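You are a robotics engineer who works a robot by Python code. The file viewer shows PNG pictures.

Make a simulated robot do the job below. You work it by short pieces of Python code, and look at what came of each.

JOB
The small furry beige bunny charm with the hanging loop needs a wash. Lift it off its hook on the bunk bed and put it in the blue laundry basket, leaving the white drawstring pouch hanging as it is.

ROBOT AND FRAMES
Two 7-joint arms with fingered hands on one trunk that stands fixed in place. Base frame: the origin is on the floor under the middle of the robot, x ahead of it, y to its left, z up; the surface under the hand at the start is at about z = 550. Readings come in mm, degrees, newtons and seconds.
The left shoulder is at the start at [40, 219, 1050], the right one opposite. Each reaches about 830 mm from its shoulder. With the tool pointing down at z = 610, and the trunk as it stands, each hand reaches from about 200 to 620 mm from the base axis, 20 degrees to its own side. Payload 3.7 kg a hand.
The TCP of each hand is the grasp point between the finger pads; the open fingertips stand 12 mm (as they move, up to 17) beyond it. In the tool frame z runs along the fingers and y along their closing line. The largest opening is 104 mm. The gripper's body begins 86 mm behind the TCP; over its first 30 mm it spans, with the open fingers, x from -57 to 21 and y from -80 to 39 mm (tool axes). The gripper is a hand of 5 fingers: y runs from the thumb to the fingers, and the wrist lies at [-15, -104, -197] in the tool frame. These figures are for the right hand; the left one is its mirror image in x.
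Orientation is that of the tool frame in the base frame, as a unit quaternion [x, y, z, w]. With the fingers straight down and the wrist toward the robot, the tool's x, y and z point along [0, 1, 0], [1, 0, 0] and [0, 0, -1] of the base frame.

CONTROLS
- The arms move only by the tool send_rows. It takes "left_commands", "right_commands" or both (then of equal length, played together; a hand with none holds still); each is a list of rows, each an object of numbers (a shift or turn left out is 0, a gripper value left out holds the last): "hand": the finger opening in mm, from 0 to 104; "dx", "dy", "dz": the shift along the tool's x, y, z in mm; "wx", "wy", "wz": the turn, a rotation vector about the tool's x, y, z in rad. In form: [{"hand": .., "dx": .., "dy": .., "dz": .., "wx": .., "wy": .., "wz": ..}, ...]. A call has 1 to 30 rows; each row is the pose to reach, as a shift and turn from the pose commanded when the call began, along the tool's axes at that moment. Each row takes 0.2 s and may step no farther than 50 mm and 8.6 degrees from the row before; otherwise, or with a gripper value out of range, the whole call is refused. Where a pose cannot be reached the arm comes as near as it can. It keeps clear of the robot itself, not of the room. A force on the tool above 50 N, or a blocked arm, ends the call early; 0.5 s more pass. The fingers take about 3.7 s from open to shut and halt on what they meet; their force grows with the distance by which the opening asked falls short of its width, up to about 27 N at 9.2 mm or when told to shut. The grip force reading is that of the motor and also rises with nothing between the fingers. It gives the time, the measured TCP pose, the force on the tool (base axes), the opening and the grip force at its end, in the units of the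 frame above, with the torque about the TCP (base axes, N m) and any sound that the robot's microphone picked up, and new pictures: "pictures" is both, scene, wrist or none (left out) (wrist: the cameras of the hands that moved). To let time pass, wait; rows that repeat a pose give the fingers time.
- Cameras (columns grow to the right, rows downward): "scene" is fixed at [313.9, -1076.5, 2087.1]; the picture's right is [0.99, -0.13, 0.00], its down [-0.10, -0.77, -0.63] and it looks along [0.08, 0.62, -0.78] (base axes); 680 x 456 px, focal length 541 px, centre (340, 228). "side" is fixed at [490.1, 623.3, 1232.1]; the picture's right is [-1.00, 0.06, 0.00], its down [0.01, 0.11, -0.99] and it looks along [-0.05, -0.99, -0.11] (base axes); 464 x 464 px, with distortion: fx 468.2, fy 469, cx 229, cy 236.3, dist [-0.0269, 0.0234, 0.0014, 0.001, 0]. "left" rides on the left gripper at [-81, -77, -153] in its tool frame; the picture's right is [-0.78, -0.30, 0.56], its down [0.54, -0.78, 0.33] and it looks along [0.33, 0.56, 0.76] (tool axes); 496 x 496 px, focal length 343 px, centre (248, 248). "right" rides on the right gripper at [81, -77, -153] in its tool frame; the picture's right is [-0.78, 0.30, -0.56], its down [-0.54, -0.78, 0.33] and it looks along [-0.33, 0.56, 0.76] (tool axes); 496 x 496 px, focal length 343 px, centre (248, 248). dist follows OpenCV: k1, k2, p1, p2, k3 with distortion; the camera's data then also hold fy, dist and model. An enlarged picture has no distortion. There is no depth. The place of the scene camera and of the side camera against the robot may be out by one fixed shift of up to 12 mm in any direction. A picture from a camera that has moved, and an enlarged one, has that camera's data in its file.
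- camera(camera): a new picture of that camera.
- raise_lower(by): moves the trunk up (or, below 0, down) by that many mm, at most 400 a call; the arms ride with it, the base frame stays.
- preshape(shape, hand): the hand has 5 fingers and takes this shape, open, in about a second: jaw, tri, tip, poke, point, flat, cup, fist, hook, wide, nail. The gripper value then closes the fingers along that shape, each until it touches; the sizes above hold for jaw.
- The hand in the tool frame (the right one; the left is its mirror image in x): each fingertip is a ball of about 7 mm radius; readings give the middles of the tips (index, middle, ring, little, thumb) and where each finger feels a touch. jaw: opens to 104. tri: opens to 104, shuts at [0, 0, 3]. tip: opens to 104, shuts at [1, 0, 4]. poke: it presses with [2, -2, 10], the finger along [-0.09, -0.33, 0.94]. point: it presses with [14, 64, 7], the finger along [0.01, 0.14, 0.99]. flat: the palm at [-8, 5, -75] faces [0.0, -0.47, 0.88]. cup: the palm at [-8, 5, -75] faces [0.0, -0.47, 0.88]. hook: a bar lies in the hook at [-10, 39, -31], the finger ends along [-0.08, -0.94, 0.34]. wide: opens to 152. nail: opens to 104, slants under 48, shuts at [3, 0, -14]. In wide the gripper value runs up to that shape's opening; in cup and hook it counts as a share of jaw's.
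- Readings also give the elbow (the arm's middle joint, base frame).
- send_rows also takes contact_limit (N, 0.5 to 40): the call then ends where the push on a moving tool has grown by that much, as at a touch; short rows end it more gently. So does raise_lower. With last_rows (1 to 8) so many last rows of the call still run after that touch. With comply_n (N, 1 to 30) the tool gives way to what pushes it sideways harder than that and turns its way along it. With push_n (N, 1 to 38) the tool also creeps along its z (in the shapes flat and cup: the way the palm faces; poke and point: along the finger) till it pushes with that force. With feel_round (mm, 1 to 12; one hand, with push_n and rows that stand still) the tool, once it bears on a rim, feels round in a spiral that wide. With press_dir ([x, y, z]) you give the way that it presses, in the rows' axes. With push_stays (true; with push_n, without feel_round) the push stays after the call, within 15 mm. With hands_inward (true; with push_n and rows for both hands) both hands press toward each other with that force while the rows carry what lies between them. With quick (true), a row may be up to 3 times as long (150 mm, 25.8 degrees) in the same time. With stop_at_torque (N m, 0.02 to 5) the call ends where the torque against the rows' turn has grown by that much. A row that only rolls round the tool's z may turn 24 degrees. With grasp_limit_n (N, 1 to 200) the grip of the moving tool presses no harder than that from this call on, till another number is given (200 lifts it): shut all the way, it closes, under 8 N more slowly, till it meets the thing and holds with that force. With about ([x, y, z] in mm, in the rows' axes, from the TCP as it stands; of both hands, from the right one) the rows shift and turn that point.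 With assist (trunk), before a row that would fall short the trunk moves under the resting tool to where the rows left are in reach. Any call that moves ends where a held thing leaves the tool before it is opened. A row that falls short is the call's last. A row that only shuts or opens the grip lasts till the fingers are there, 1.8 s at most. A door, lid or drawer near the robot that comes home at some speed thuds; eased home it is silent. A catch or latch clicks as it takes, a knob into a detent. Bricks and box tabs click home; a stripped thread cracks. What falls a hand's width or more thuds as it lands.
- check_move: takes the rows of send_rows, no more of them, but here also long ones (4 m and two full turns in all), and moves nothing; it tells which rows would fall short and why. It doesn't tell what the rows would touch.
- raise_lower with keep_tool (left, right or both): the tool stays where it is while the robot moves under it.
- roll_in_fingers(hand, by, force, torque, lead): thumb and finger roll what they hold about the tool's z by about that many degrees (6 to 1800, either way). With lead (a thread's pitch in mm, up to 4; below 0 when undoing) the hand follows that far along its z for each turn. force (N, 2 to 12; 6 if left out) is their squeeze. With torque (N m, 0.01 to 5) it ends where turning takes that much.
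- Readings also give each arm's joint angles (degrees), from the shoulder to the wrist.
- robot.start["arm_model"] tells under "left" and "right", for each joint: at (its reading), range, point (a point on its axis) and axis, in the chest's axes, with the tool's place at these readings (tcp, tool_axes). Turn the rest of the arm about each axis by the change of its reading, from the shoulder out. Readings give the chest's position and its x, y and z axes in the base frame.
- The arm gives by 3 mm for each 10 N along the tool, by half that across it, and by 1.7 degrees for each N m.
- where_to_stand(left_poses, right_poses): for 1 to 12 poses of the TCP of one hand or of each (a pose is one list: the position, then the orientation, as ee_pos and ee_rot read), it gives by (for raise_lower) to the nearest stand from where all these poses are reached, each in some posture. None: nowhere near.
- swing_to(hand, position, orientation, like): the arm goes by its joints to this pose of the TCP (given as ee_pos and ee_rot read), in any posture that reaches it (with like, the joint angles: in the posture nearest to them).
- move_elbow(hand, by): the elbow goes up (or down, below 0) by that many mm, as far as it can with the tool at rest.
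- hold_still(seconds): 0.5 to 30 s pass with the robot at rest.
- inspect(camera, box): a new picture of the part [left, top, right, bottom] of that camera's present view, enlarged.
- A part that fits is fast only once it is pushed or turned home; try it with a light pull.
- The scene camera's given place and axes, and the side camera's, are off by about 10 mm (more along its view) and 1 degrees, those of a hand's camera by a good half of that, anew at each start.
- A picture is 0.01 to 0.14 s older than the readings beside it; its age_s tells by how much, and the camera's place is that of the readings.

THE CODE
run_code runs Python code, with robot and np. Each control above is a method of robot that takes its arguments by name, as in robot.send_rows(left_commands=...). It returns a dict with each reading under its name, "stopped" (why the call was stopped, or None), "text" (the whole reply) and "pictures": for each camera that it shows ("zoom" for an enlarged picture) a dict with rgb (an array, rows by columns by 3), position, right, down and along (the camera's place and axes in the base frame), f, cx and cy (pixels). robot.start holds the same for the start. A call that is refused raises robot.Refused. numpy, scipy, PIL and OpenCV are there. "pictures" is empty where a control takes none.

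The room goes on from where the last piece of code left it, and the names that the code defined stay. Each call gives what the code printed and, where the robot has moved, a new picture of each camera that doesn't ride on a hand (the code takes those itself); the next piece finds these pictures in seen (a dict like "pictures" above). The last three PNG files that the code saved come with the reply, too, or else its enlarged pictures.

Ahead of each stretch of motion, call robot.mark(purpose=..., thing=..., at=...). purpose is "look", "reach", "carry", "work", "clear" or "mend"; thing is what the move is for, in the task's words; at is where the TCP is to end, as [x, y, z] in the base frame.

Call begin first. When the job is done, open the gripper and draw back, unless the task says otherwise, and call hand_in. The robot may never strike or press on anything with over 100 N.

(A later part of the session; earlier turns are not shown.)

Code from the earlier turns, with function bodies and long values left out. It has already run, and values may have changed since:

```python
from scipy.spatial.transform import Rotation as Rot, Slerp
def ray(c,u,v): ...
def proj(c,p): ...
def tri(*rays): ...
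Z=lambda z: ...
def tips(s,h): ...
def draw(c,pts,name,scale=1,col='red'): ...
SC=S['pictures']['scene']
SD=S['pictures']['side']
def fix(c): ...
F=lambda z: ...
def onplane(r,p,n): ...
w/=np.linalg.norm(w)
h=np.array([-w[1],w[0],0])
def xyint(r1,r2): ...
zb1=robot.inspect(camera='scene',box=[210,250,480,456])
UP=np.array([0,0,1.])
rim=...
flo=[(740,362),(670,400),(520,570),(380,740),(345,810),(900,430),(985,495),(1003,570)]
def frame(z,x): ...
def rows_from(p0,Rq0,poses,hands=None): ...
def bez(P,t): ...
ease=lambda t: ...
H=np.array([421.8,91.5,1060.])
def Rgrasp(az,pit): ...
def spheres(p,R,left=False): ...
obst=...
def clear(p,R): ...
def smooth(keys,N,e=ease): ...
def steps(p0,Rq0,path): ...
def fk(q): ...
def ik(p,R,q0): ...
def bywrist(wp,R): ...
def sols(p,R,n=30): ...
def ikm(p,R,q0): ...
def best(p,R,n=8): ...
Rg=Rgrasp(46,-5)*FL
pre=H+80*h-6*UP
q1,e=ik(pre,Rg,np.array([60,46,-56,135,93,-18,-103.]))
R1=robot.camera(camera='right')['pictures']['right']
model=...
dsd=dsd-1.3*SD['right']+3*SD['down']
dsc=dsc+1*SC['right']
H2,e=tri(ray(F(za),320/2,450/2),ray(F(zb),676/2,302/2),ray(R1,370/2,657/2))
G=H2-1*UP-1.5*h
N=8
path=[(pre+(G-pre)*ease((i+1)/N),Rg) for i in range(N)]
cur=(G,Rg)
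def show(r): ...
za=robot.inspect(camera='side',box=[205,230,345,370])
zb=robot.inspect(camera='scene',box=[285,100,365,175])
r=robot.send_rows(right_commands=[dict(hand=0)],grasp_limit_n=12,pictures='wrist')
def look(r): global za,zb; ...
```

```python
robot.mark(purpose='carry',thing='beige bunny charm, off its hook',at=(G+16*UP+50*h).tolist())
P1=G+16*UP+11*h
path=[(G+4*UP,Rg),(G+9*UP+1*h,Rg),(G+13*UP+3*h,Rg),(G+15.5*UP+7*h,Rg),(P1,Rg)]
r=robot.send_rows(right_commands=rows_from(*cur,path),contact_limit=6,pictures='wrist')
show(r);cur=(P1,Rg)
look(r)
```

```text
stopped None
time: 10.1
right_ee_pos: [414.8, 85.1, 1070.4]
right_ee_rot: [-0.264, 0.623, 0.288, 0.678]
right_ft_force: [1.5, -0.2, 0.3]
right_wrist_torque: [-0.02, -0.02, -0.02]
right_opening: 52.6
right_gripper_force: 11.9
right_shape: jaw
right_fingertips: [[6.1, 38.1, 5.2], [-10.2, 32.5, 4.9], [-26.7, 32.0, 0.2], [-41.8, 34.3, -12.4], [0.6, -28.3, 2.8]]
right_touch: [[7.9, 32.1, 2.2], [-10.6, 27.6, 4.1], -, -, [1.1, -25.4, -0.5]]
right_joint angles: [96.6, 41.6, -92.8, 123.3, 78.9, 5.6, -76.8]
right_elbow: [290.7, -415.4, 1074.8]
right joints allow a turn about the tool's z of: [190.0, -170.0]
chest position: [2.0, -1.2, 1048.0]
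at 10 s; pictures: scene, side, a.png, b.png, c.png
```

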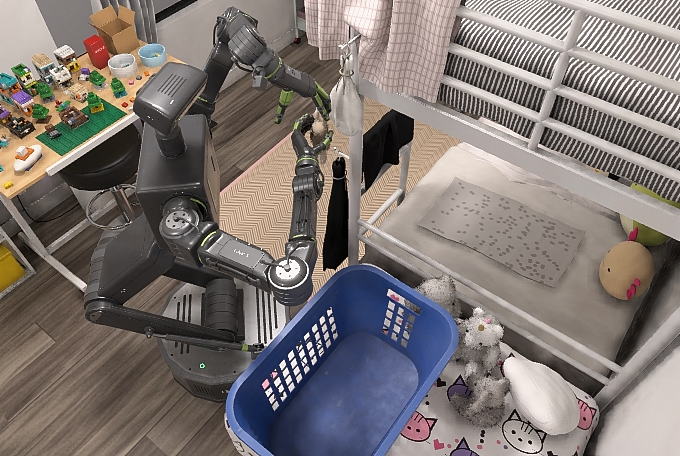

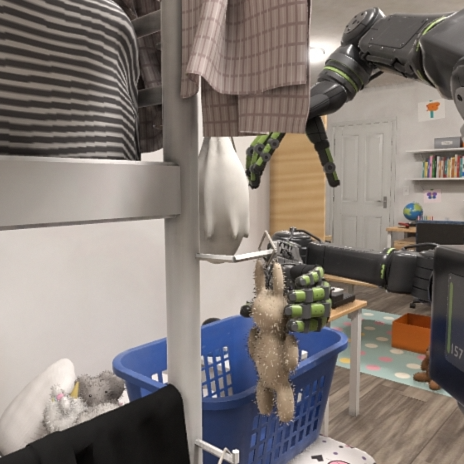

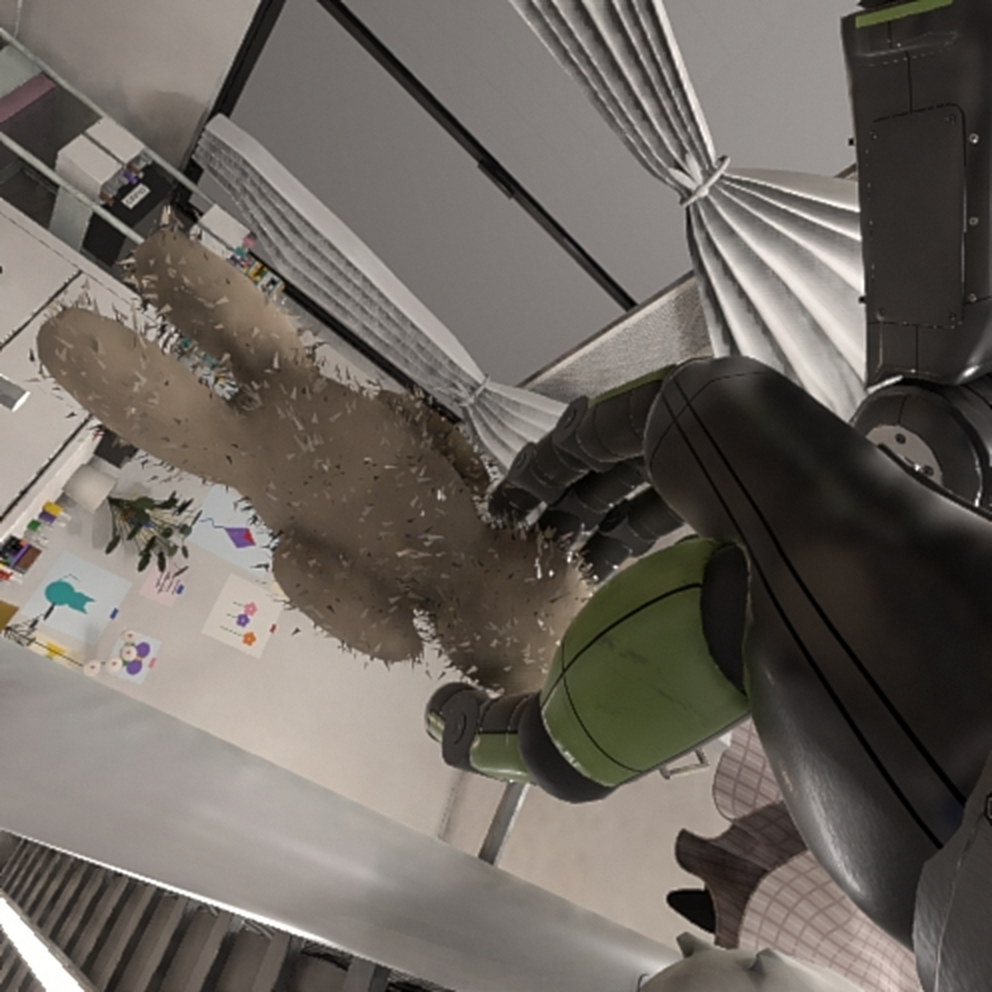

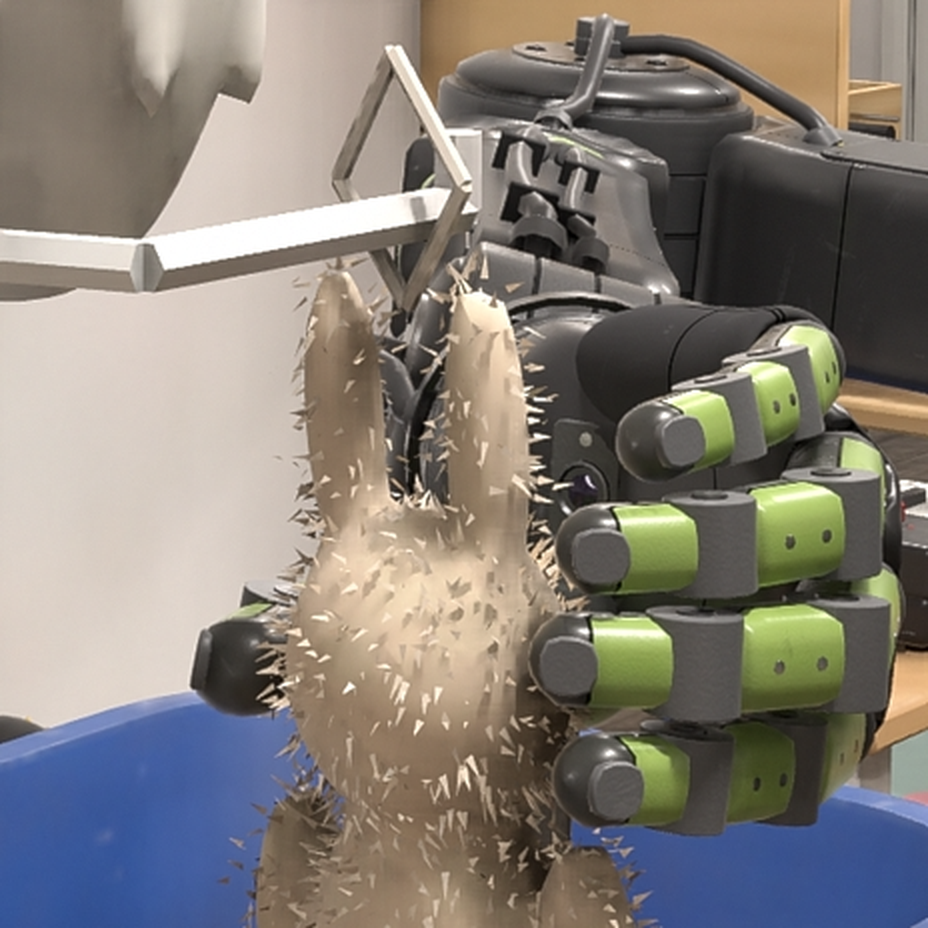

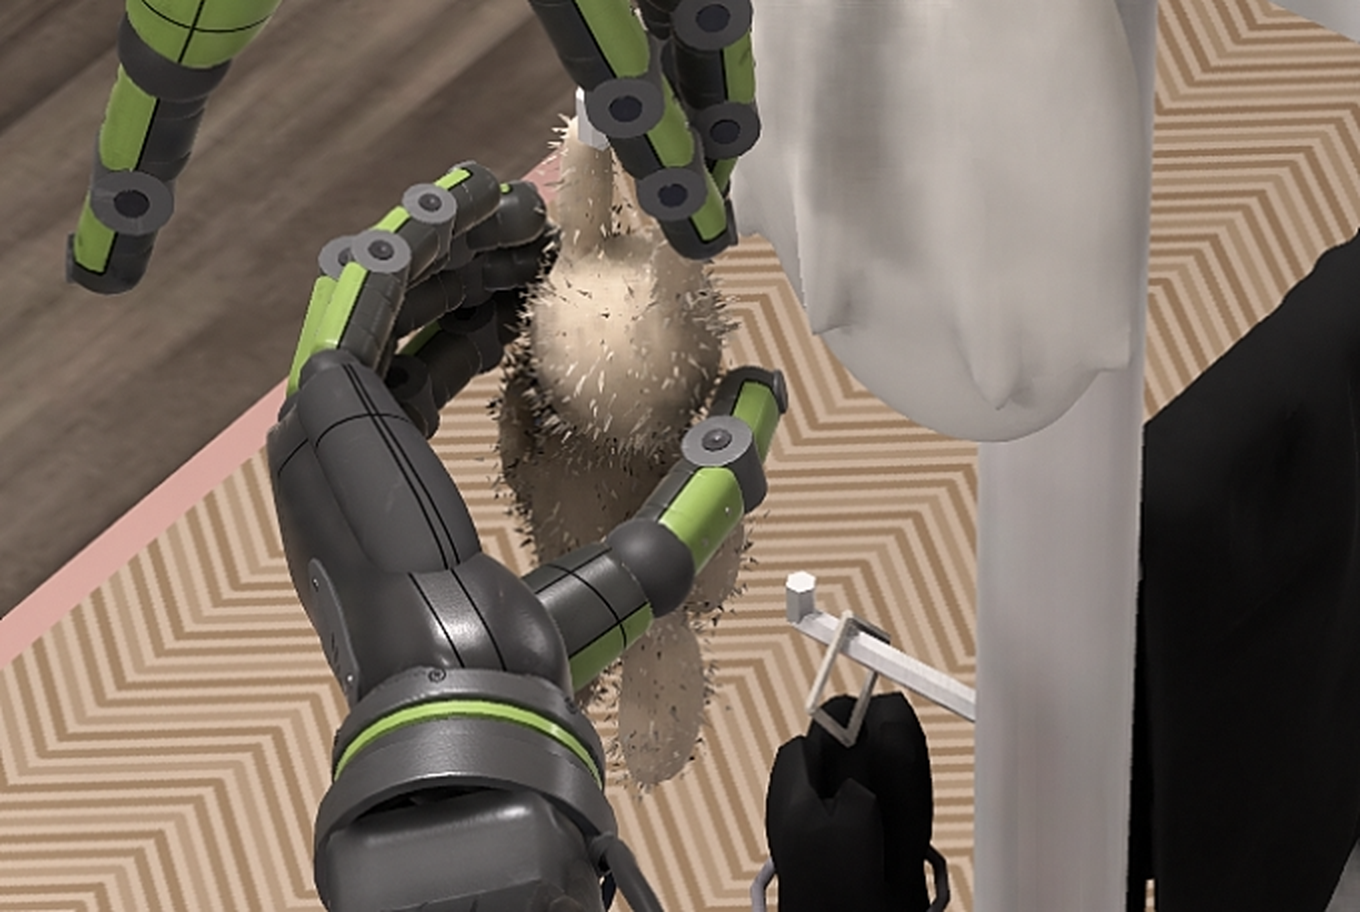

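```python
P2=G+16*UP+52*h+1*w
path=[(P1+1*w+(P2-P1-w)*(i+1)/9,Rg) for i in range(9)]
r=robot.send_rows(right_commands=rows_from(*cur,path),contact_limit=4,pictures='wrist')
show(r);cur=(P2,Rg)
look(r)
```

```text
stopped None
time: 12.3
right_ee_pos: [386.9, 57.5, 1072.5]
right_ee_rot: [-0.263, 0.623, 0.289, 0.678]
right_ft_force: [-0.7, 1.3, -0.3]
right_wrist_torque: [-0.01, 0.0, 0.01]
right_opening: 42.6
right_gripper_force: 12.2
right_shape: jaw
right_fingertips: [[6.2, 33.8, 3.7], [-10.9, 28.1, 5.3], [-28.0, 27.7, 1.0], [-42.8, 30.4, -12.2], [0.3, -24.7, 1.9]]
right_touch: [[7.2, 28.6, 2.1], [-10.2, 24.4, 3.2], -, -, [0.0, -20.9, -0.8]]
right_joint angles: [94.6, 48.7, -90.6, 130.9, 81.8, 3.9, -80.5]
right_elbow: [261.4, -444.4, 1069.3]
right joints allow a turn about the tool's z of: [190.0, -180.0]
chest position: [1.8, -1.6, 1049.9]
at 12 s; pictures: scene, side, a.png, b.png, c.png
```

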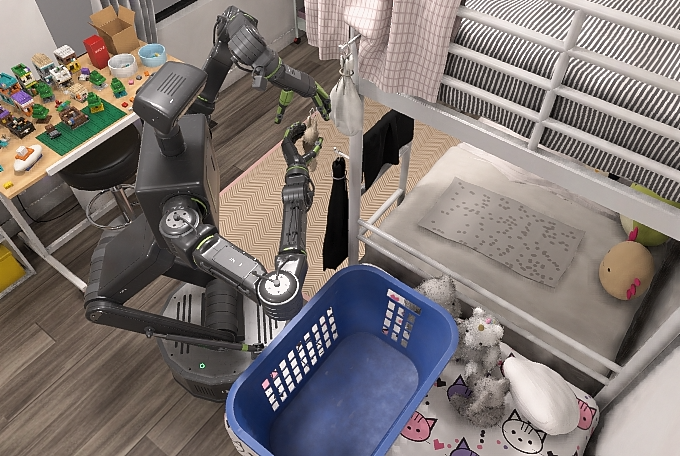

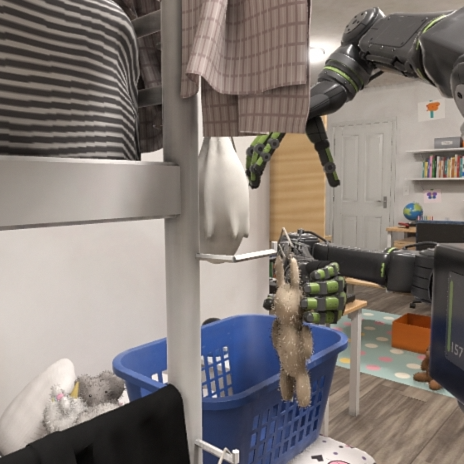

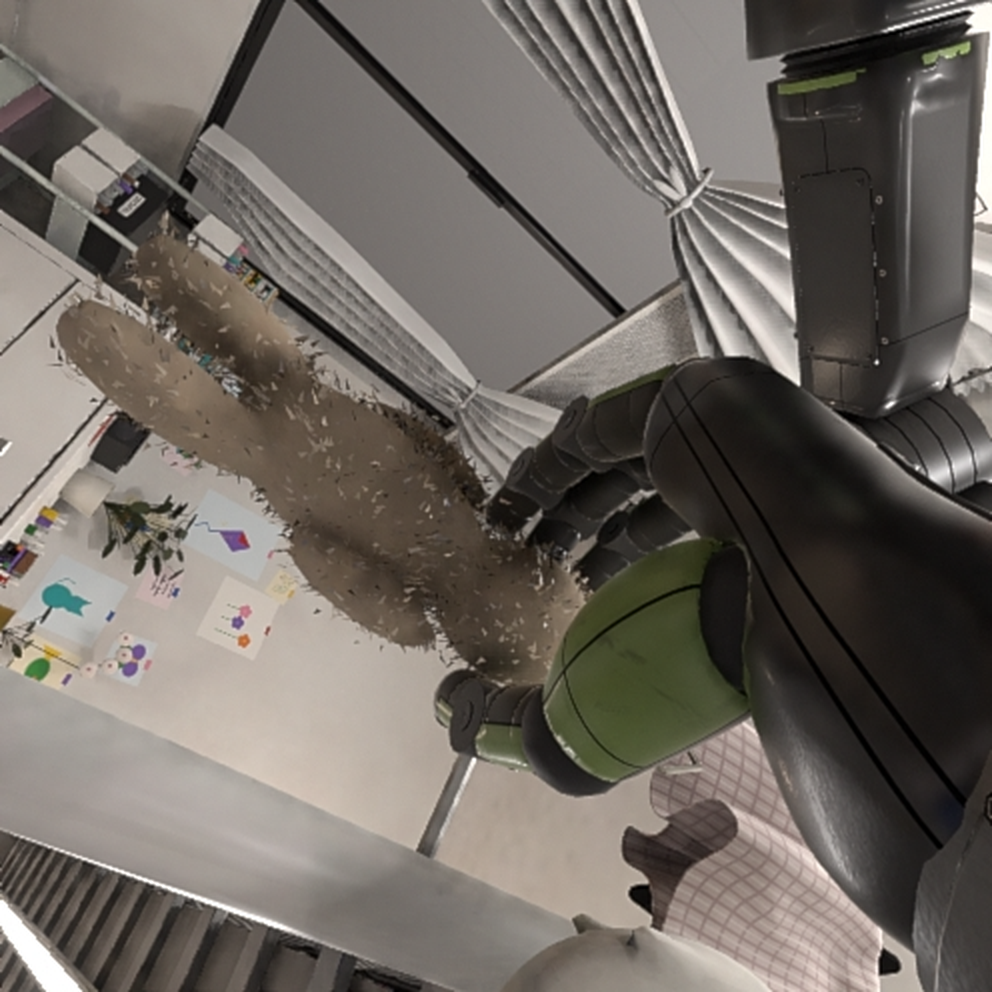

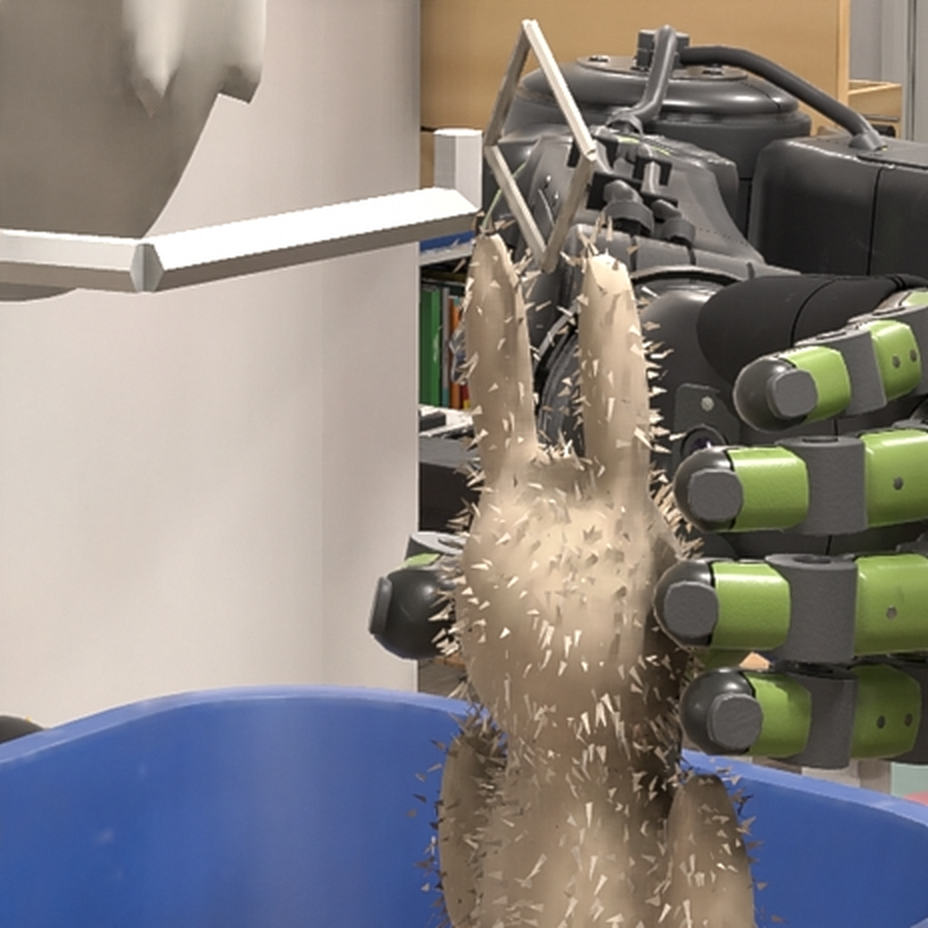

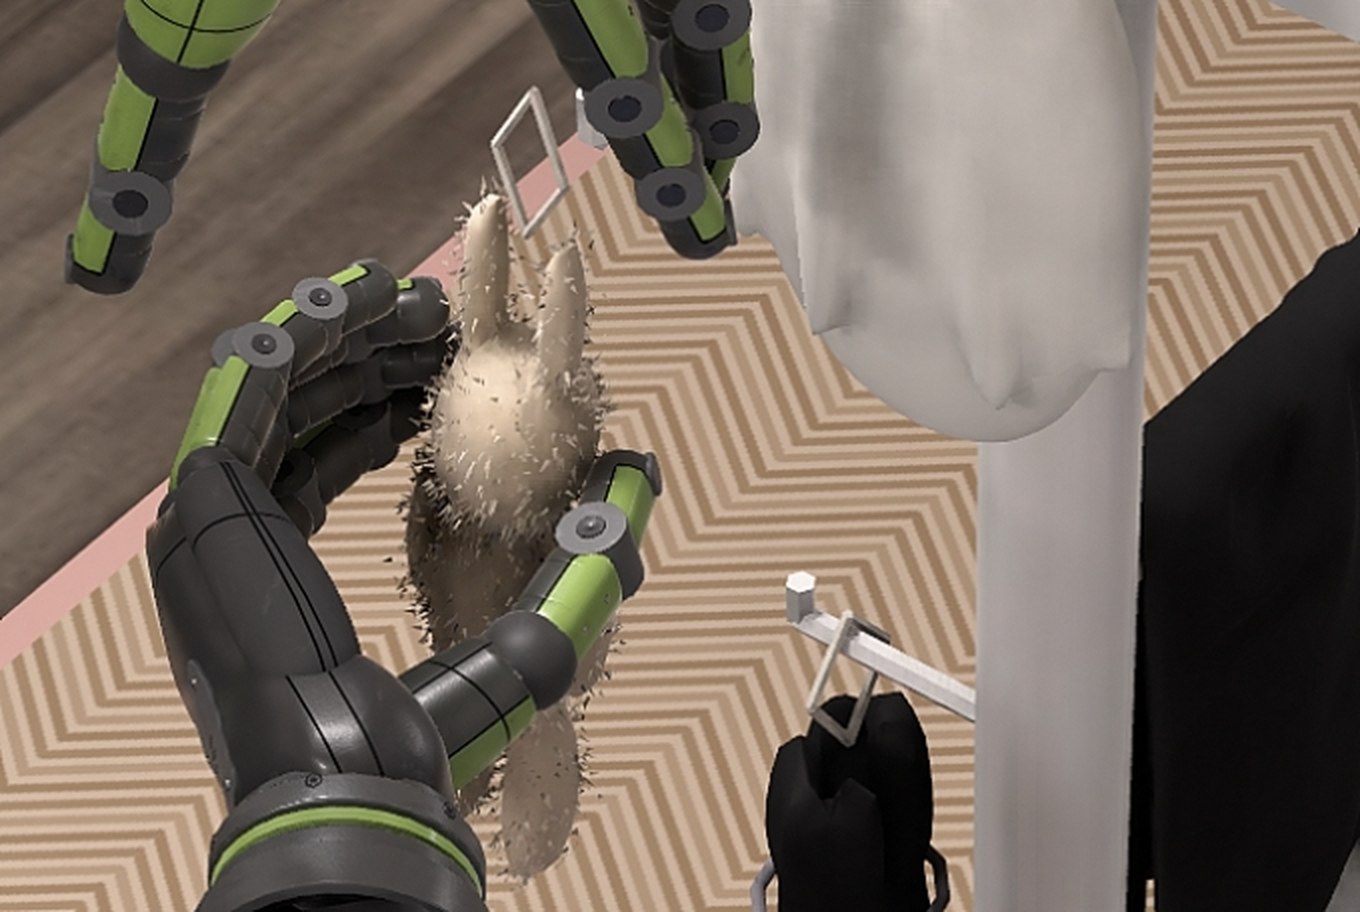

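```python
cb=F(zb1)
RP=np.array([onplane(ray(cb,u/2,v/2),[0,0,818],UP) for u,v in rim]);FP=np.array([onplane(ray(cb,u/2,v/2),[0,0,548],UP) for u,v in flo])
print(np.round(RP@w),np.round(RP@h));print(np.round(FP@w),np.round(FP@h))
wc=((RP@w).max()+(RP@w).min())/2;hc=((RP@h).max()+(RP@h).min())/2;hw=np.ptp(RP@w)/2;hh=np.ptp(RP@h)/2
BC=wc*w+hc*h;print(BC,hw,hh)
BP=[]
for z in np.linspace(560,820,14):
    k=(820-z)/270*42
    for a in np.linspace(0,2*np.pi,160):
        c,s=np.cos(a),np.sin(a);rr=(abs(c)**6+abs(s)**6)**(-1/6)
        BP.append([*(BC+w*(hw-k)*c*rr+h*(hh-k)*s*rr)[:2],z,3])
ob2={k:obst[k] for k in ('left','pouch','post','rail','hook')};ob2['basket']=np.array(BP)
bun=np.array([[-95,0,0,5],[-75,0,0,16],[-45,0,0,25],[0,0,0,28],[50,0,0,45],[90,0,0,33],[120,0,0,33]],float)
def clear2(p,R,q):
    J=fk(q)[2]
    arm=[[*(J[3]+(J[5]-J[3])*t),65-15*t] for t in np.linspace(0,1,8)]+[[*(J[1]+(J[3]-J[1])*t),60] for t in np.linspace(.3,1,5)]
    A=np.vstack([spheres(p,R),np.c_[p+R.apply(bun[:,:3]),bun[:,3]],arm])
    o={k:int((np.linalg.norm(A[:,None,:3]-O[None,:,:3],axis=2)-A[:,None,3]-O[None,:,3]).min()) for k,O in ob2.items()}
    o['sh']=int(np.linalg.norm(J[5]-J[1]));return o
qn=np.array(r['right_joint angles'])
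def Rdown(az,tilt):
    y=np.array([np.cos(np.radians(az)),np.sin(np.radians(az)),0]);return frame(-UP,np.cross(y,-UP))*Rot.from_rotvec([np.radians(tilt),0,0])
for az in (50,75,100):
  for tilt in (0,15):
    Rf=Rdown(az,tilt)
    mid=BC-70*h
    Pf=mid-Rf.apply([22,0,0])+UP*578
    q,e=ik(Pf,Rf,qn)
    print(az,tilt,np.round(Pf),int(np.degrees((Rg.inv()*Rf).magnitude())),np.round(q),round(e,1),np.round(fk(q)[2][3]),clear2(Pf,Rf,q))
```

```text
[-504. -482. -472. -467. -470. -497. -559. -620. -609. -743. -810. -831.
 -831. -830.] [-167. -133.   17.  166.  283.  332.  358.  357. -194. -186. -152.  -81.
   50.  194.]
[-540. -518. -512. -511. -522. -661. -734. -772.] [-129.  -75.   86.  229.  275. -153. -146. -108.]
[ 411.73  -508.309    0.   ] 182.17043682832698 275.99556100611164
50 0 [ 477. -472.  578.] 120 [ 48.  57. -76.  43. 135. -52. -92.] 0.1 [ 186. -472.  926.] {'left': 317, 'pouch': 397, 'post': 443, 'rail': 508, 'hook': 440, 'basket': 11, 'sh': 581}
50 15 [ 477. -472.  578.] 129 [ 60.  55. -92.  48. 121. -49. -73.] 0.1 [ 212. -466.  949.] {'left': 308, 'pouch': 388, 'post': 443, 'rail': 499, 'hook': 432, 'basket': 11, 'sh': 573}
75 0 [ 481. -463.  578.] 108 [  55.   38.  -63.    8.  117.  -80. -121.] 5.2 [ 260. -400.  909.] {'left': 295, 'pouch': 371, 'post': 454, 'rail': 482, 'hook': 412, 'basket': 12, 'sh': 611}
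75 15 [ 481. -463.  578.] 116 [ 59.  48. -87.  37. 119. -63. -99.] 0.1 [ 235. -441.  934.] {'left': 302, 'pouch': 380, 'post': 446, 'rail': 491, 'hook': 423, 'basket': 22, 'sh': 590}
100 0 [ 482. -454.  578.] 100 [  58.   35.  -68.    8.  110.  -88. -137.] 25.4 [ 275. -385.  914.] {'left': 289, 'pouch': 360, 'post': 440, 'rail': 475, 'hook': 405, 'basket': 15, 'sh': 611}
100 15 [ 482. -454.  578.] 105 [  60.   42.  -85.   29.  114.  -74. -122.] 0.2 [ 257. -416.  927.] {'left': 295, 'pouch': 372, 'post': 432, 'rail': 483, 'hook': 414, 'basket': 31, 'sh': 600}
at 12 s; pictures: none, as the robot has not moved
```

```python
res=[]
for az in (-10,20,50,80):
  for tilt in (10,25):
    Rf=Rdown(az,tilt);slf=Slerp([0,1],Rot.concatenate([Rg,Rf]))
    for dh,dw in ((-40,0),(0,-20),(40,-20),(40,0),(80,-20)):
        Pf=BC+dh*h+dw*w-Rf.apply([22,0,0])+UP*578
        q=qn
        for p,R in smooth([cur,bywrist([345,-300,1075],slf(.55)),(Pf+UP*190,slf(.97)),(Pf,Rf)],8,lambda t:t):q,e=ik(p,R,q)
        c=clear2(Pf,Rf,q)
        res.append((c['basket'],az,tilt,dh,dw,np.round(Pf),np.round(q),round(e,1),np.round(fk(q)[2][3]),c['sh']))
for x in sorted(res,key=lambda x:-x[0])[:16]:print(*x)
```

```text
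47 -10 10 -40 0 [ 436. -501.  578.] [  85.   65. -140.   76.   72.  -13.   45.] 0.0 [ 185. -500. 1022.] 504
47 -10 10 40 0 [ 380. -559.  578.] [-66. 112.   0.  85. 147.   2. -26.] 37.4 [ 157. -513. 1080.] 476
38 -10 25 -40 0 [ 436. -501.  578.] [  83.   57. -138.   62.  116.  -30.    6.] 0.0 [ 222. -477. 1012.] 543
38 -10 25 40 0 [ 380. -559.  578.] [  81.   66. -136.   63.  121.  -29.   -7.] 0.0 [ 177. -503. 1015.] 541
27 -10 10 0 -20 [ 422. -544.  578.] [  81.   68. -136.   70.  102.  -12.   12.] 0.0 [ 168. -507. 1016.] 521
27 -10 10 40 -20 [ 395. -573.  578.] [  78.   73. -132.   69.  116.  -12.   -7.] 0.1 [ 144. -517. 1014.] 524
27 80 10 -40 0 [ 461. -483.  578.] [  60.   49.  -94.   30.  133.  -68. -114.] 0.0 [ 234. -443.  936.] 599
27 80 25 -40 0 [ 461. -483.  578.] [  64.   52. -100.   49.  113.  -57.  -92.] 0.0 [ 228. -457.  957.] 572
26 80 10 40 0 [ 406. -541.  578.] [  57.   56.  -97.   32.  138.  -69. -122.] 0.0 [ 201. -471.  944.] 597
26 80 25 40 0 [ 406. -541.  578.] [  63.   62. -102.   53.  117.  -55. -100.] 0.0 [ 188. -488.  970.] 564
20 20 10 40 0 [ 392. -558.  578.] [ 34.  73. -70.  62. 120. -34. -55.] 0.0 [ 109. -516.  963.] 542
20 20 25 -40 0 [ 447. -500.  578.] [ 46.  57. -66.  55.  86. -55. -28.] 0.0 [ 180. -476.  927.] 559
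20 20 25 40 0 [ 392. -558.  578.] [ 41.  66. -68.  57.  96. -51. -37.] 0.0 [ 142. -501.  946.] 556
19 20 10 -40 0 [ 447. -500.  578.] [ 37.  65. -63.  64.  99. -37. -36.] 0.0 [ 136. -500.  937.] 538
19 80 10 0 -20 [ 448. -526.  578.] [  58.   42.  -91.    8.  134.  -78. -126.] 3.2 [ 252. -414.  916.] 611
19 80 10 40 -20 [ 420. -555.  578.] [  56.   45.  -91.    8.  137.  -79. -130.] 3.6 [ 237. -429.  916.] 611
at 12 s; pictures: none, as the robot has not moved
```

```python
def parts(p,R,q):
    J=fk(q)[2];O=ob2['basket']
    arm=np.array([[*(J[3]+(J[5]-J[3])*t),62-14*t] for t in np.linspace(0,1,8)])
    f=lambda A:int((np.linalg.norm(A[:,None,:3]-O[None,:,:3],axis=2)-A[:,None,3]-O[None,:,3]).min())
    return f(arm),f(spheres(p,R)),f(np.c_[p+R.apply(bun[:,:3]),bun[:,3]]),int(J[3][2])
for az in (-20,20,70,100,125):
  for tilt in (15,30):
    Rf=Rdown(az,tilt)
    for dh,dw in ((-40,0),(40,0)):
        Pf=BC+dh*h+dw*w-Rf.apply([22,0,0])+UP*580
        o=[]
        for g in ([35,60,-60,60,100,-40,-az],[60,60,-100,60,100,-40,-az],[85,55,-135,60,100,-40,-az]):
            q,e=ik(Pf,Rf,np.array(g,float));o.append(parts(Pf,Rf,q))
        print(az,tilt,dh,np.round(Pf),o,np.round(q),round(e,1))
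```

```text
-20 15 -40 [ 432. -500.  580.] [(20, 48, 67, 944), (44, 48, 67, 982), (59, 48, 67, 1016)] [  82.   65. -133.   76.   76.  -23.   48.] 0.1
-20 15 40 [ 377. -558.  580.] [(29, 48, 68, 974), (42, 48, 68, 999), (54, 48, 68, 1023)] [  83.   74. -137.   75.   88.  -18.   31.] 0.0
-20 30 -40 [ 432. -500.  580.] [(32, 40, 67, 934), (61, 40, 67, 971), (79, 40, 67, 999)] [  78.   57. -129.   58.  112.  -39.   16.] 0.0
-20 30 40 [ 377. -558.  580.] [(36, 40, 68, 949), (60, 40, 68, 980), (75, 40, 68, 1004)] [  76.   66. -128.   59.  115.  -38.    5.] 0.0
20 15 -40 [ 447. -500.  580.] [(23, 46, 21, 932), (51, 46, 21, 967), (65, 46, 21, 990)] [  71.   63. -116.   62.  123.  -29.  -40.] 0.0
20 15 40 [ 392. -558.  580.] [(29, 46, 21, 949), (48, 46, 21, 976), (60, 46, 21, 994)] [  66.   71. -113.   61.  133.  -31.  -55.] 0.0
20 30 -40 [ 447. -500.  580.] [(30, 39, 21, 926), (58, 39, 21, 960), (76, 39, 21, 984)] [  74.   53. -122.   51.  119.  -44.  -31.] 0.0
20 30 40 [ 392. -558.  580.] [(34, 39, 21, 938), (59, 39, 21, 969), (77, 39, 21, 992)] [  73.   62. -122.   54.  122.  -43.  -40.] 0.0
70 15 -40 [ 460. -487.  580.] [(20, 70, 19, 915), (45, 70, 19, 941), (61, 70, 19, 961)] [  66.   53. -108.   42.  137.  -55. -100.] 0.0
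70 15 40 [ 405. -545.  580.] [(25, 70, 19, 923), (47, 70, 19, 950), (62, 70, 19, 969)] [  64.   61. -109.   44.  141.  -57. -109.] 0.0
70 30 -40 [ 460. -487.  580.] [(28, 79, 19, 922), (56, 79, 19, 957), (74, 79, 19, 982)] [  75.   50. -121.   51.  121.  -49.  -80.] 0.0
70 30 40 [ 405. -545.  580.] [(32, 79, 19, 934), (59, 79, 19, 968), (77, 79, 19, 993)] [  74.   60. -123.   56.  122.  -47.  -87.] 0.0
100 15 -40 [ 461. -476.  580.] [(22, 62, 50, 914), (42, 62, 50, 936), (58, 62, 50, 953)] [  67.   46. -111.   35.  135.  -68. -126.] 0.1
100 15 40 [ 406. -533.  580.] [(26, 62, 49, 921), (49, 62, 49, 946), (64, 62, 49, 964)] [  66.   56. -112.   39.  137.  -67. -133.] 0.1
100 30 -40 [ 461. -476.  580.] [(27, 77, 50, 923), (56, 77, 50, 961), (74, 77, 50, 990)] [  77.   50. -124.   56.  119.  -50. -105.] 0.0
100 30 40 [ 406. -533.  580.] [(31, 78, 49, 937), (60, 78, 49, 973), (75, 78, 49, 1001)] [  77.   60. -126.   61.  120.  -48. -111.] 0.0
125 15 -40 [ 457. -467.  580.] [(24, 67, 75, 916), (45, 67, 75, 939), (60, 67, 75, 956)] [  69.   44. -115.   35.  131.  -73. -145.] 0.1
125 15 40 [ 402. -525.  580.] [(28, 67, 65, 924), (53, 67, 65, 951), (68, 67, 65, 971)] [  69.   54. -118.   42.  132.  -70. -150.] 0.0
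125 30 -40 [ 457. -467.  580.] [(25, 60, 75, 925), (56, 60, 75, 967), (73, 60, 75, 999)] [  79.   51. -128.   62.  117.  -50. -124.] 0.0
125 30 40 [ 402. -525.  580.] [(30, 60, 65, 941), (56, 60, 65, 979), (74, 60, 65, 1009)] [  80.   61. -130.   67.  116.  -48. -131.] 0.0
at 12 s; pictures: none, as the robot has not moved
```

```python
Rf=Rdown(105,24);slf=Slerp([0,1],Rot.concatenate([Rg,Rf]))
Pf=BC-Rf.apply([22,0,0])+UP*582+5*w
P3=Pf+UP*150
keys=[cur,bywrist([330,-255,1075],slf(.2)),bywrist([372,-410,1085],slf(.66)),(Pf+UP*235+[-2,25,0],slf(.95)),(P3,Rf)]
path=smooth(keys,26)
print(Pf,steps(*cur,path),robot.check_move(right_commands=rows_from(*cur,path+[(Pf-10*UP,Rf)]))['text'])
q=qn
for p,R in path+[(Pf,Rf)]:
    q,e=ik(p,R,q);print(np.round(p),clear2(p,R,q),np.round(q),np.round(fk(q)[2][3]))
```

```text
[ 429.37  -499.155  582.   ] (np.float64(41.521436673322974), np.float64(7.617537929918148)) every row is in reach
right fingertips at the last pose, as now bent (base frame): [[416.0, -472.0, 555.0], [434.0, -474.0, 556.0], [450.0, -467.0, 561.0], [463.0, -457.0, 571.0], [436.0, -522.0, 580.0]]
[ 387.   55. 1070.] {'left': 90, 'pouch': 52, 'post': 60, 'rail': 99, 'hook': 10, 'basket': 190, 'sh': 290} [ 97.  49. -94. 131.  79.   6. -77.] [ 260. -446. 1078.]
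[ 389.   47. 1066.] {'left': 87, 'pouch': 47, 'post': 61, 'rail': 100, 'hook': 13, 'basket': 185, 'sh': 288} [101.  51. -98. 131.  77.   7. -73.] [ 253. -451. 1089.]
[ 392.   35. 1060.] {'left': 84, 'pouch': 40, 'post': 63, 'rail': 102, 'hook': 21, 'basket': 178, 'sh': 287} [ 106.   52. -104.  132.   73.    9.  -67.] [ 243. -457. 1104.]
[ 397.   19. 1052.] {'left': 82, 'pouch': 33, 'post': 69, 'rail': 106, 'hook': 35, 'basket': 169, 'sh': 286} [ 113.   54. -112.  132.   68.   11.  -59.] [ 229. -464. 1123.]
[ 402.   -0. 1042.] {'left': 84, 'pouch': 26, 'post': 78, 'rail': 113, 'hook': 54, 'basket': 159, 'sh': 286} [ 121.   55. -121.  132.   63.   14.  -51.] [ 212. -470. 1142.]
[ 408.  -23. 1030.] {'left': 92, 'pouch': 24, 'post': 92, 'rail': 124, 'hook': 78, 'basket': 148, 'sh': 287} [ 130.   56. -131.  131.   57.   17.  -42.] [ 194. -473. 1162.]
[ 413.  -48. 1017.] {'left': 104, 'pouch': 32, 'post': 111, 'rail': 139, 'hook': 105, 'basket': 139, 'sh': 291} [ 139.   56. -142.  131.   52.   20.  -34.] [ 177. -474. 1182.]
[ 419.  -76. 1002.] {'left': 123, 'pouch': 50, 'post': 128, 'rail': 157, 'hook': 131, 'basket': 119, 'sh': 296} [ 143.   58. -147.  130.   36.   20.  -16.] [ 161. -482. 1181.]
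[ 424. -105.  986.] {'left': 146, 'pouch': 77, 'post': 146, 'rail': 177, 'hook': 160, 'basket': 87, 'sh': 303} [ 143.   63. -147.  128.    9.   20.   11.] [ 145. -496. 1164.]
[ 427. -136.  969.] {'left': 175, 'pouch': 108, 'post': 164, 'rail': 200, 'hook': 191, 'basket': 57, 'sh': 312} [ 144.   67. -147.  126.  -12.   24.   33.] [ 132. -507. 1148.]
[ 430. -169.  952.] {'left': 201, 'pouch': 144, 'post': 187, 'rail': 225, 'hook': 225, 'basket': 30, 'sh': 323} [ 145.   71. -147.  124.  -27.   30.   48.] [ 120. -514. 1134.]
[ 432. -204.  935.] {'left': 225, 'pouch': 182, 'post': 214, 'rail': 253, 'hook': 256, 'basket': 5, 'sh': 336} [ 146.   74. -147.  121.  -36.   37.   58.] [ 111. -520. 1123.]
[ 433. -240.  919.] {'left': 249, 'pouch': 210, 'post': 245, 'rail': 283, 'hook': 290, 'basket': -14, 'sh': 350} [ 146.   75. -147.  118.  -42.   44.   65.] [ 105. -523. 1116.]
[ 433. -278.  905.] {'left': 274, 'pouch': 242, 'post': 278, 'rail': 314, 'hook': 326, 'basket': -20, 'sh': 368} [ 146.   76. -147.  114.  -47.   51.   70.] [ 102. -524. 1112.]
[ 432. -317.  892.] {'left': 301, 'pouch': 275, 'post': 312, 'rail': 346, 'hook': 364, 'basket': -4, 'sh': 387} [ 145.   76. -147.  109.  -50.   58.   73.] [ 103. -524. 1112.]
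[ 431. -357.  881.] {'left': 313, 'pouch': 305, 'post': 349, 'rail': 375, 'hook': 402, 'basket': 16, 'sh': 409} [ 144.   75. -147.  104.  -53.   64.   75.] [ 107. -522. 1115.]
[ 430. -395.  869.] {'left': 311, 'pouch': 335, 'post': 382, 'rail': 393, 'hook': 438, 'basket': 35, 'sh': 430} [ 142.   74. -147.   98.  -55.   69.   75.] [ 115. -520. 1119.]
[ 428. -428.  856.] {'left': 308, 'pouch': 363, 'post': 411, 'rail': 403, 'hook': 449, 'basket': 51, 'sh': 450} [ 139.   72. -147.   93.  -56.   72.   75.] [ 125. -516. 1122.]
[ 428. -454.  839.] {'left': 305, 'pouch': 390, 'post': 434, 'rail': 410, 'hook': 446, 'basket': 64, 'sh': 466} [ 135.   70. -147.   88.  -57.   73.   75.] [ 137. -513. 1122.]
[ 427. -472.  820.] {'left': 302, 'pouch': 396, 'post': 451, 'rail': 418, 'hook': 443, 'basket': 71, 'sh': 479} [ 130.   68. -147.   84.  -57.   72.   74.] [ 149. -509. 1120.]
[ 428. -484.  798.] {'left': 300, 'pouch': 393, 'post': 462, 'rail': 426, 'hook': 441, 'basket': 75, 'sh': 488} [ 126.   67. -147.   81.  -57.   71.   73.] [ 160. -506. 1116.]
[ 428. -491.  777.] {'left': 298, 'pouch': 391, 'post': 468, 'rail': 435, 'hook': 438, 'basket': 76, 'sh': 495} [ 122.   65. -147.   79.  -56.   68.   72.] [ 170. -502. 1111.]
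[ 429. -495.  758.] {'left': 297, 'pouch': 389, 'post': 472, 'rail': 443, 'hook': 436, 'basket': 76, 'sh': 501} [ 118.   64. -147.   77.  -55.   66.   70.] [ 179. -499. 1106.]
[ 429. -497.  744.] {'left': 296, 'pouch': 387, 'post': 474, 'rail': 449, 'hook': 434, 'basket': 75, 'sh': 505} [ 115.   63. -147.   76.  -54.   65.   70.] [ 185. -497. 1101.]
[ 429. -499.  735.] {'left': 295, 'pouch': 386, 'post': 475, 'rail': 453, 'hook': 433, 'basket': 75, 'sh': 508} [ 114.   63. -146.   75.  -54.   64.   69.] [ 190. -495. 1097.]
[ 429. -499.  732.] {'left': 295, 'pouch': 386, 'post': 476, 'rail': 455, 'hook': 433, 'basket': 75, 'sh': 509} [ 113.   62. -146.   74.  -54.   64.   69.] [ 191. -494. 1096.]
[ 429. -499.  582.] {'left': 293, 'pouch': 376, 'post': 476, 'rail': 487, 'hook': 422, 'basket': 52, 'sh': 557} [  82.   52. -137.   56.  -42.   51.   56.] [ 240. -462. 1006.]
at 12 s; pictures: scene, side
```

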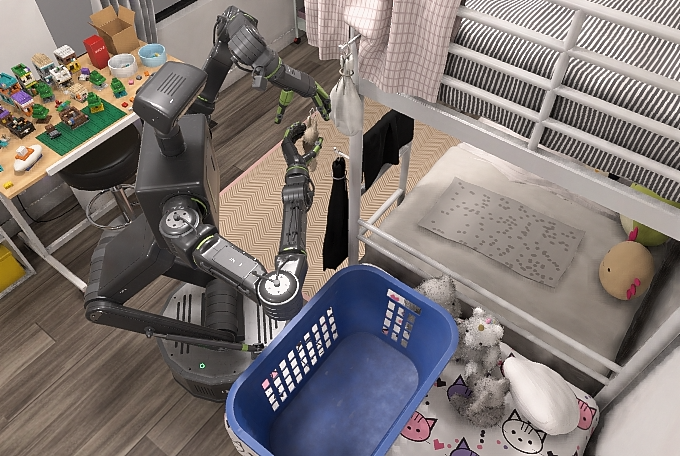

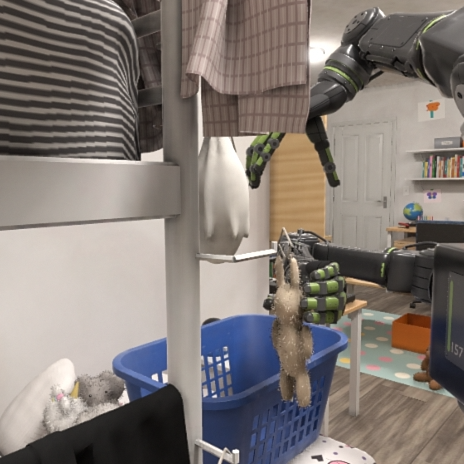

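```python
keys=[cur,(np.array([392,-40,1025.]),slf(.2)),(np.array([420,-230,990.]),slf(.55)),(np.array([429,-440,900.]),slf(.9)),(Pf+UP*215+[0,8,0],slf(.985)),(P3,Rf)]
path=smooth(keys,27)
print(Pf,steps(*cur,path),robot.check_move(right_commands=rows_from(*cur,path+[(Pf-10*UP,Rf)]))['text'])
q=qn
for p,R in path+[(Pf,Rf)]:
    q,e=ik(p,R,q);print(np.round(p),clear2(p,R,q),np.round(q),np.round(fk(q)[2][3]))
```

```text
[ 429.37  -499.155  582.   ] (np.float64(41.438828187166855), np.float64(7.385620744959301)) every row is in reach
right fingertips at the last pose, as now bent (base frame): [[416.0, -472.0, 555.0], [434.0, -474.0, 556.0], [450.0, -467.0, 561.0], [463.0, -457.0, 571.0], [436.0, -522.0, 580.0]]
[ 386.   55. 1070.] {'left': 90, 'pouch': 52, 'post': 61, 'rail': 99, 'hook': 10, 'basket': 189, 'sh': 289} [ 97.  49. -93. 131.  80.   5. -78.] [ 260. -447. 1076.]
[ 387.   47. 1066.] {'left': 88, 'pouch': 49, 'post': 64, 'rail': 101, 'hook': 14, 'basket': 187, 'sh': 286} [ 99.  51. -96. 132.  79.   5. -75.] [ 254. -452. 1083.]
[ 387.   35. 1060.] {'left': 86, 'pouch': 44, 'post': 69, 'rail': 106, 'hook': 22, 'basket': 182, 'sh': 281} [ 104.   53. -100.  133.   77.    6.  -71.] [ 242. -459. 1096.]
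[ 388.   19. 1052.] {'left': 85, 'pouch': 40, 'post': 78, 'rail': 111, 'hook': 36, 'basket': 176, 'sh': 276} [ 111.   55. -108.  134.   73.    8.  -63.] [ 226. -467. 1116.]
[ 389.   -0. 1042.] {'left': 87, 'pouch': 36, 'post': 90, 'rail': 119, 'hook': 53, 'basket': 170, 'sh': 271} [ 122.   57. -119.  135.   68.   10.  -53.] [ 206. -473. 1142.]
[ 390.  -23. 1031.] {'left': 92, 'pouch': 33, 'post': 108, 'rail': 130, 'hook': 76, 'basket': 165, 'sh': 269} [ 135.   57. -133.  135.   61.   13.  -42.] [ 183. -475. 1172.]
[ 393.  -50. 1022.] {'left': 100, 'pouch': 37, 'post': 122, 'rail': 144, 'hook': 101, 'basket': 158, 'sh': 270} [ 147.   55. -147.  135.   55.   17.  -31.] [ 158. -471. 1203.]
[ 397.  -80. 1013.] {'left': 112, 'pouch': 48, 'post': 138, 'rail': 159, 'hook': 128, 'basket': 131, 'sh': 276} [ 150.   60. -147.  134.   15.   15.   11.] [ 138. -489. 1186.]
[ 402. -112. 1007.] {'left': 128, 'pouch': 67, 'post': 158, 'rail': 175, 'hook': 152, 'basket': 106, 'sh': 287} [ 153.   65. -147.  131.  -15.   21.   44.] [ 121. -502. 1170.]
[ 408. -147. 1001.] {'left': 150, 'pouch': 94, 'post': 179, 'rail': 192, 'hook': 180, 'basket': 84, 'sh': 304} [ 155.   68. -147.  128.  -29.   31.   61.] [ 109. -510. 1158.]
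[ 414. -185.  996.] {'left': 165, 'pouch': 126, 'post': 204, 'rail': 211, 'hook': 212, 'basket': 68, 'sh': 324} [ 157.   70. -147.  124.  -35.   40.   69.] [ 101. -514. 1151.]
[ 419. -224.  991.] {'left': 185, 'pouch': 155, 'post': 234, 'rail': 232, 'hook': 244, 'basket': 60, 'sh': 346} [ 158.   71. -147.  118.  -39.   50.   74.] [  98. -516. 1148.]
[ 423. -264.  984.] {'left': 211, 'pouch': 182, 'post': 267, 'rail': 258, 'hook': 279, 'basket': 57, 'sh': 370} [ 158.   71. -147.  113.  -42.   58.   77.] [  97. -516. 1147.]
[ 426. -304.  975.] {'left': 240, 'pouch': 215, 'post': 301, 'rail': 287, 'hook': 316, 'basket': 60, 'sh': 393} [ 157.   71. -147.  108.  -44.   65.   79.] [ 100. -515. 1148.]
[ 428. -343.  962.] {'left': 271, 'pouch': 251, 'post': 336, 'rail': 318, 'hook': 354, 'basket': 66, 'sh': 414} [ 155.   70. -147.  102.  -47.   71.   80.] [ 105. -514. 1149.]
[ 429. -379.  946.] {'left': 303, 'pouch': 288, 'post': 367, 'rail': 349, 'hook': 392, 'basket': 70, 'sh': 433} [ 152.   70. -147.   97.  -49.   76.   79.] [ 112. -512. 1148.]
[ 429. -411.  927.] {'left': 305, 'pouch': 318, 'post': 395, 'rail': 368, 'hook': 429, 'basket': 74, 'sh': 449} [ 148.   69. -147.   93.  -52.   78.   79.] [ 120. -511. 1146.]
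[ 429. -437.  903.] {'left': 303, 'pouch': 347, 'post': 418, 'rail': 386, 'hook': 446, 'basket': 75, 'sh': 463} [ 144.   68. -147.   89.  -54.   79.   78.] [ 129. -510. 1142.]
[ 429. -458.  876.] {'left': 302, 'pouch': 374, 'post': 438, 'rail': 395, 'hook': 444, 'basket': 76, 'sh': 474} [ 139.   68. -147.   86.  -56.   78.   76.] [ 139. -508. 1137.]
[ 429. -474.  848.] {'left': 301, 'pouch': 395, 'post': 452, 'rail': 405, 'hook': 442, 'basket': 78, 'sh': 482} [ 134.   67. -147.   83.  -56.   77.   75.] [ 148. -506. 1131.]
[ 429. -485.  821.] {'left': 299, 'pouch': 393, 'post': 462, 'rail': 415, 'hook': 440, 'basket': 80, 'sh': 490} [ 129.   66. -147.   81.  -57.   74.   74.] [ 158. -504. 1124.]
[ 429. -491.  796.] {'left': 298, 'pouch': 391, 'post': 469, 'rail': 425, 'hook': 438, 'basket': 80, 'sh': 496} [ 124.   65. -147.   79.  -56.   71.   72.] [ 167. -502. 1117.]
[ 429. -495.  774.] {'left': 297, 'pouch': 389, 'post': 472, 'rail': 435, 'hook': 436, 'basket': 79, 'sh': 500} [ 121.   64. -147.   78.  -56.   69.   71.] [ 175. -500. 1111.]
[ 429. -497.  756.] {'left': 296, 'pouch': 388, 'post': 474, 'rail': 443, 'hook': 435, 'basket': 77, 'sh': 504} [ 117.   64. -147.   76.  -55.   67.   70.] [ 182. -498. 1105.]
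[ 429. -498.  743.] {'left': 296, 'pouch': 387, 'post': 475, 'rail': 449, 'hook': 434, 'basket': 76, 'sh': 507} [ 115.   63. -147.   75.  -54.   65.   70.] [ 187. -496. 1100.]
[ 429. -499.  735.] {'left': 295, 'pouch': 386, 'post': 476, 'rail': 453, 'hook': 433, 'basket': 75, 'sh': 509} [ 114.   63. -146.   75.  -54.   64.   69.] [ 190. -495. 1097.]
[ 429. -499.  732.] {'left': 295, 'pouch': 386, 'post': 476, 'rail': 455, 'hook': 433, 'basket': 75, 'sh': 509} [ 113.   62. -146.   74.  -54.   64.   69.] [ 191. -494. 1096.]
[ 429. -499.  582.] {'left': 293, 'pouch': 376, 'post': 476, 'rail': 487, 'hook': 422, 'basket': 52, 'sh': 557} [  82.   52. -137.   56.  -42.   51.   56.] [ 240. -462. 1006.]
at 12 s; pictures: scene, side
```

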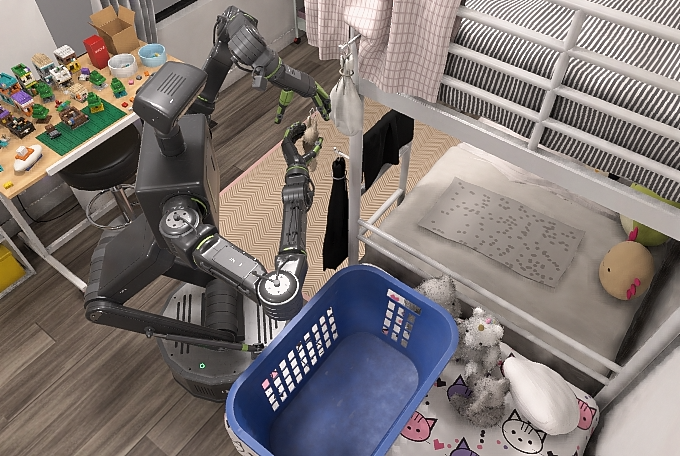

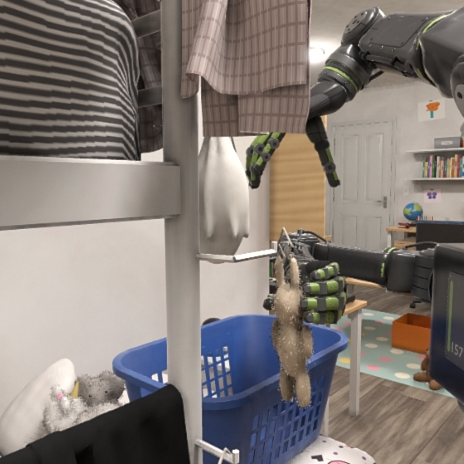

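```python
robot.mark(purpose='carry',thing='beige bunny charm, into the blue laundry basket',at=Pf.tolist())
r=robot.send_rows(right_commands=rows_from(*cur,path),pictures='wrist')
show(r);cur=(P3,Rf)
R3=r['pictures']['right']
draw(R3,FP,'a.png',2)
zb=robot.inspect(camera='scene',box=[210,250,480,456]);draw(F(zb),[],'b.png',2)
qn=np.array(r['right_joint angles']);q=qn
for dz in (150,100,50,0):
    q,e=ik(Pf+dz*UP,Rf,q);print(dz,parts(Pf+dz*UP,Rf,q))
```

```text
stopped None
time: 18.9
right_ee_pos: [429.3, -499.2, 732.8]
right_ee_rot: [-0.13, 0.97, -0.205, 0.028]
right_ft_force: [-0.3, -0.7, -0.6]
right_wrist_torque: [0.0, -0.03, -0.04]
right_opening: 38.7
right_gripper_force: 12.1
right_shape: jaw
right_fingertips: [[6.4, 31.6, 4.0], [-11.0, 26.6, 3.3], [-28.1, 25.1, -0.5], [-42.9, 25.9, -11.8], [0.7, -24.8, 3.4]]
right_touch: [[7.6, 25.4, 3.7], [-9.8, 20.9, 3.8], -, -, [1.6, -19.5, 0.5]]
right_joint angles: [101.1, 68.2, -124.6, 75.5, -65.9, 70.7, 74.0]
right_elbow: [172.8, -508.4, 1067.5]
right joints allow a turn about the tool's z of: [70.0, -210.0]
chest position: [0.3, -2.5, 1049.4]
150 (154, 93, 75, 1063)
100 (125, 85, 67, 1046)
50 (106, 78, 60, 1022)
0 (77, 70, 52, 990)
at 19 s; pictures: scene, side, a.png, b.png
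```

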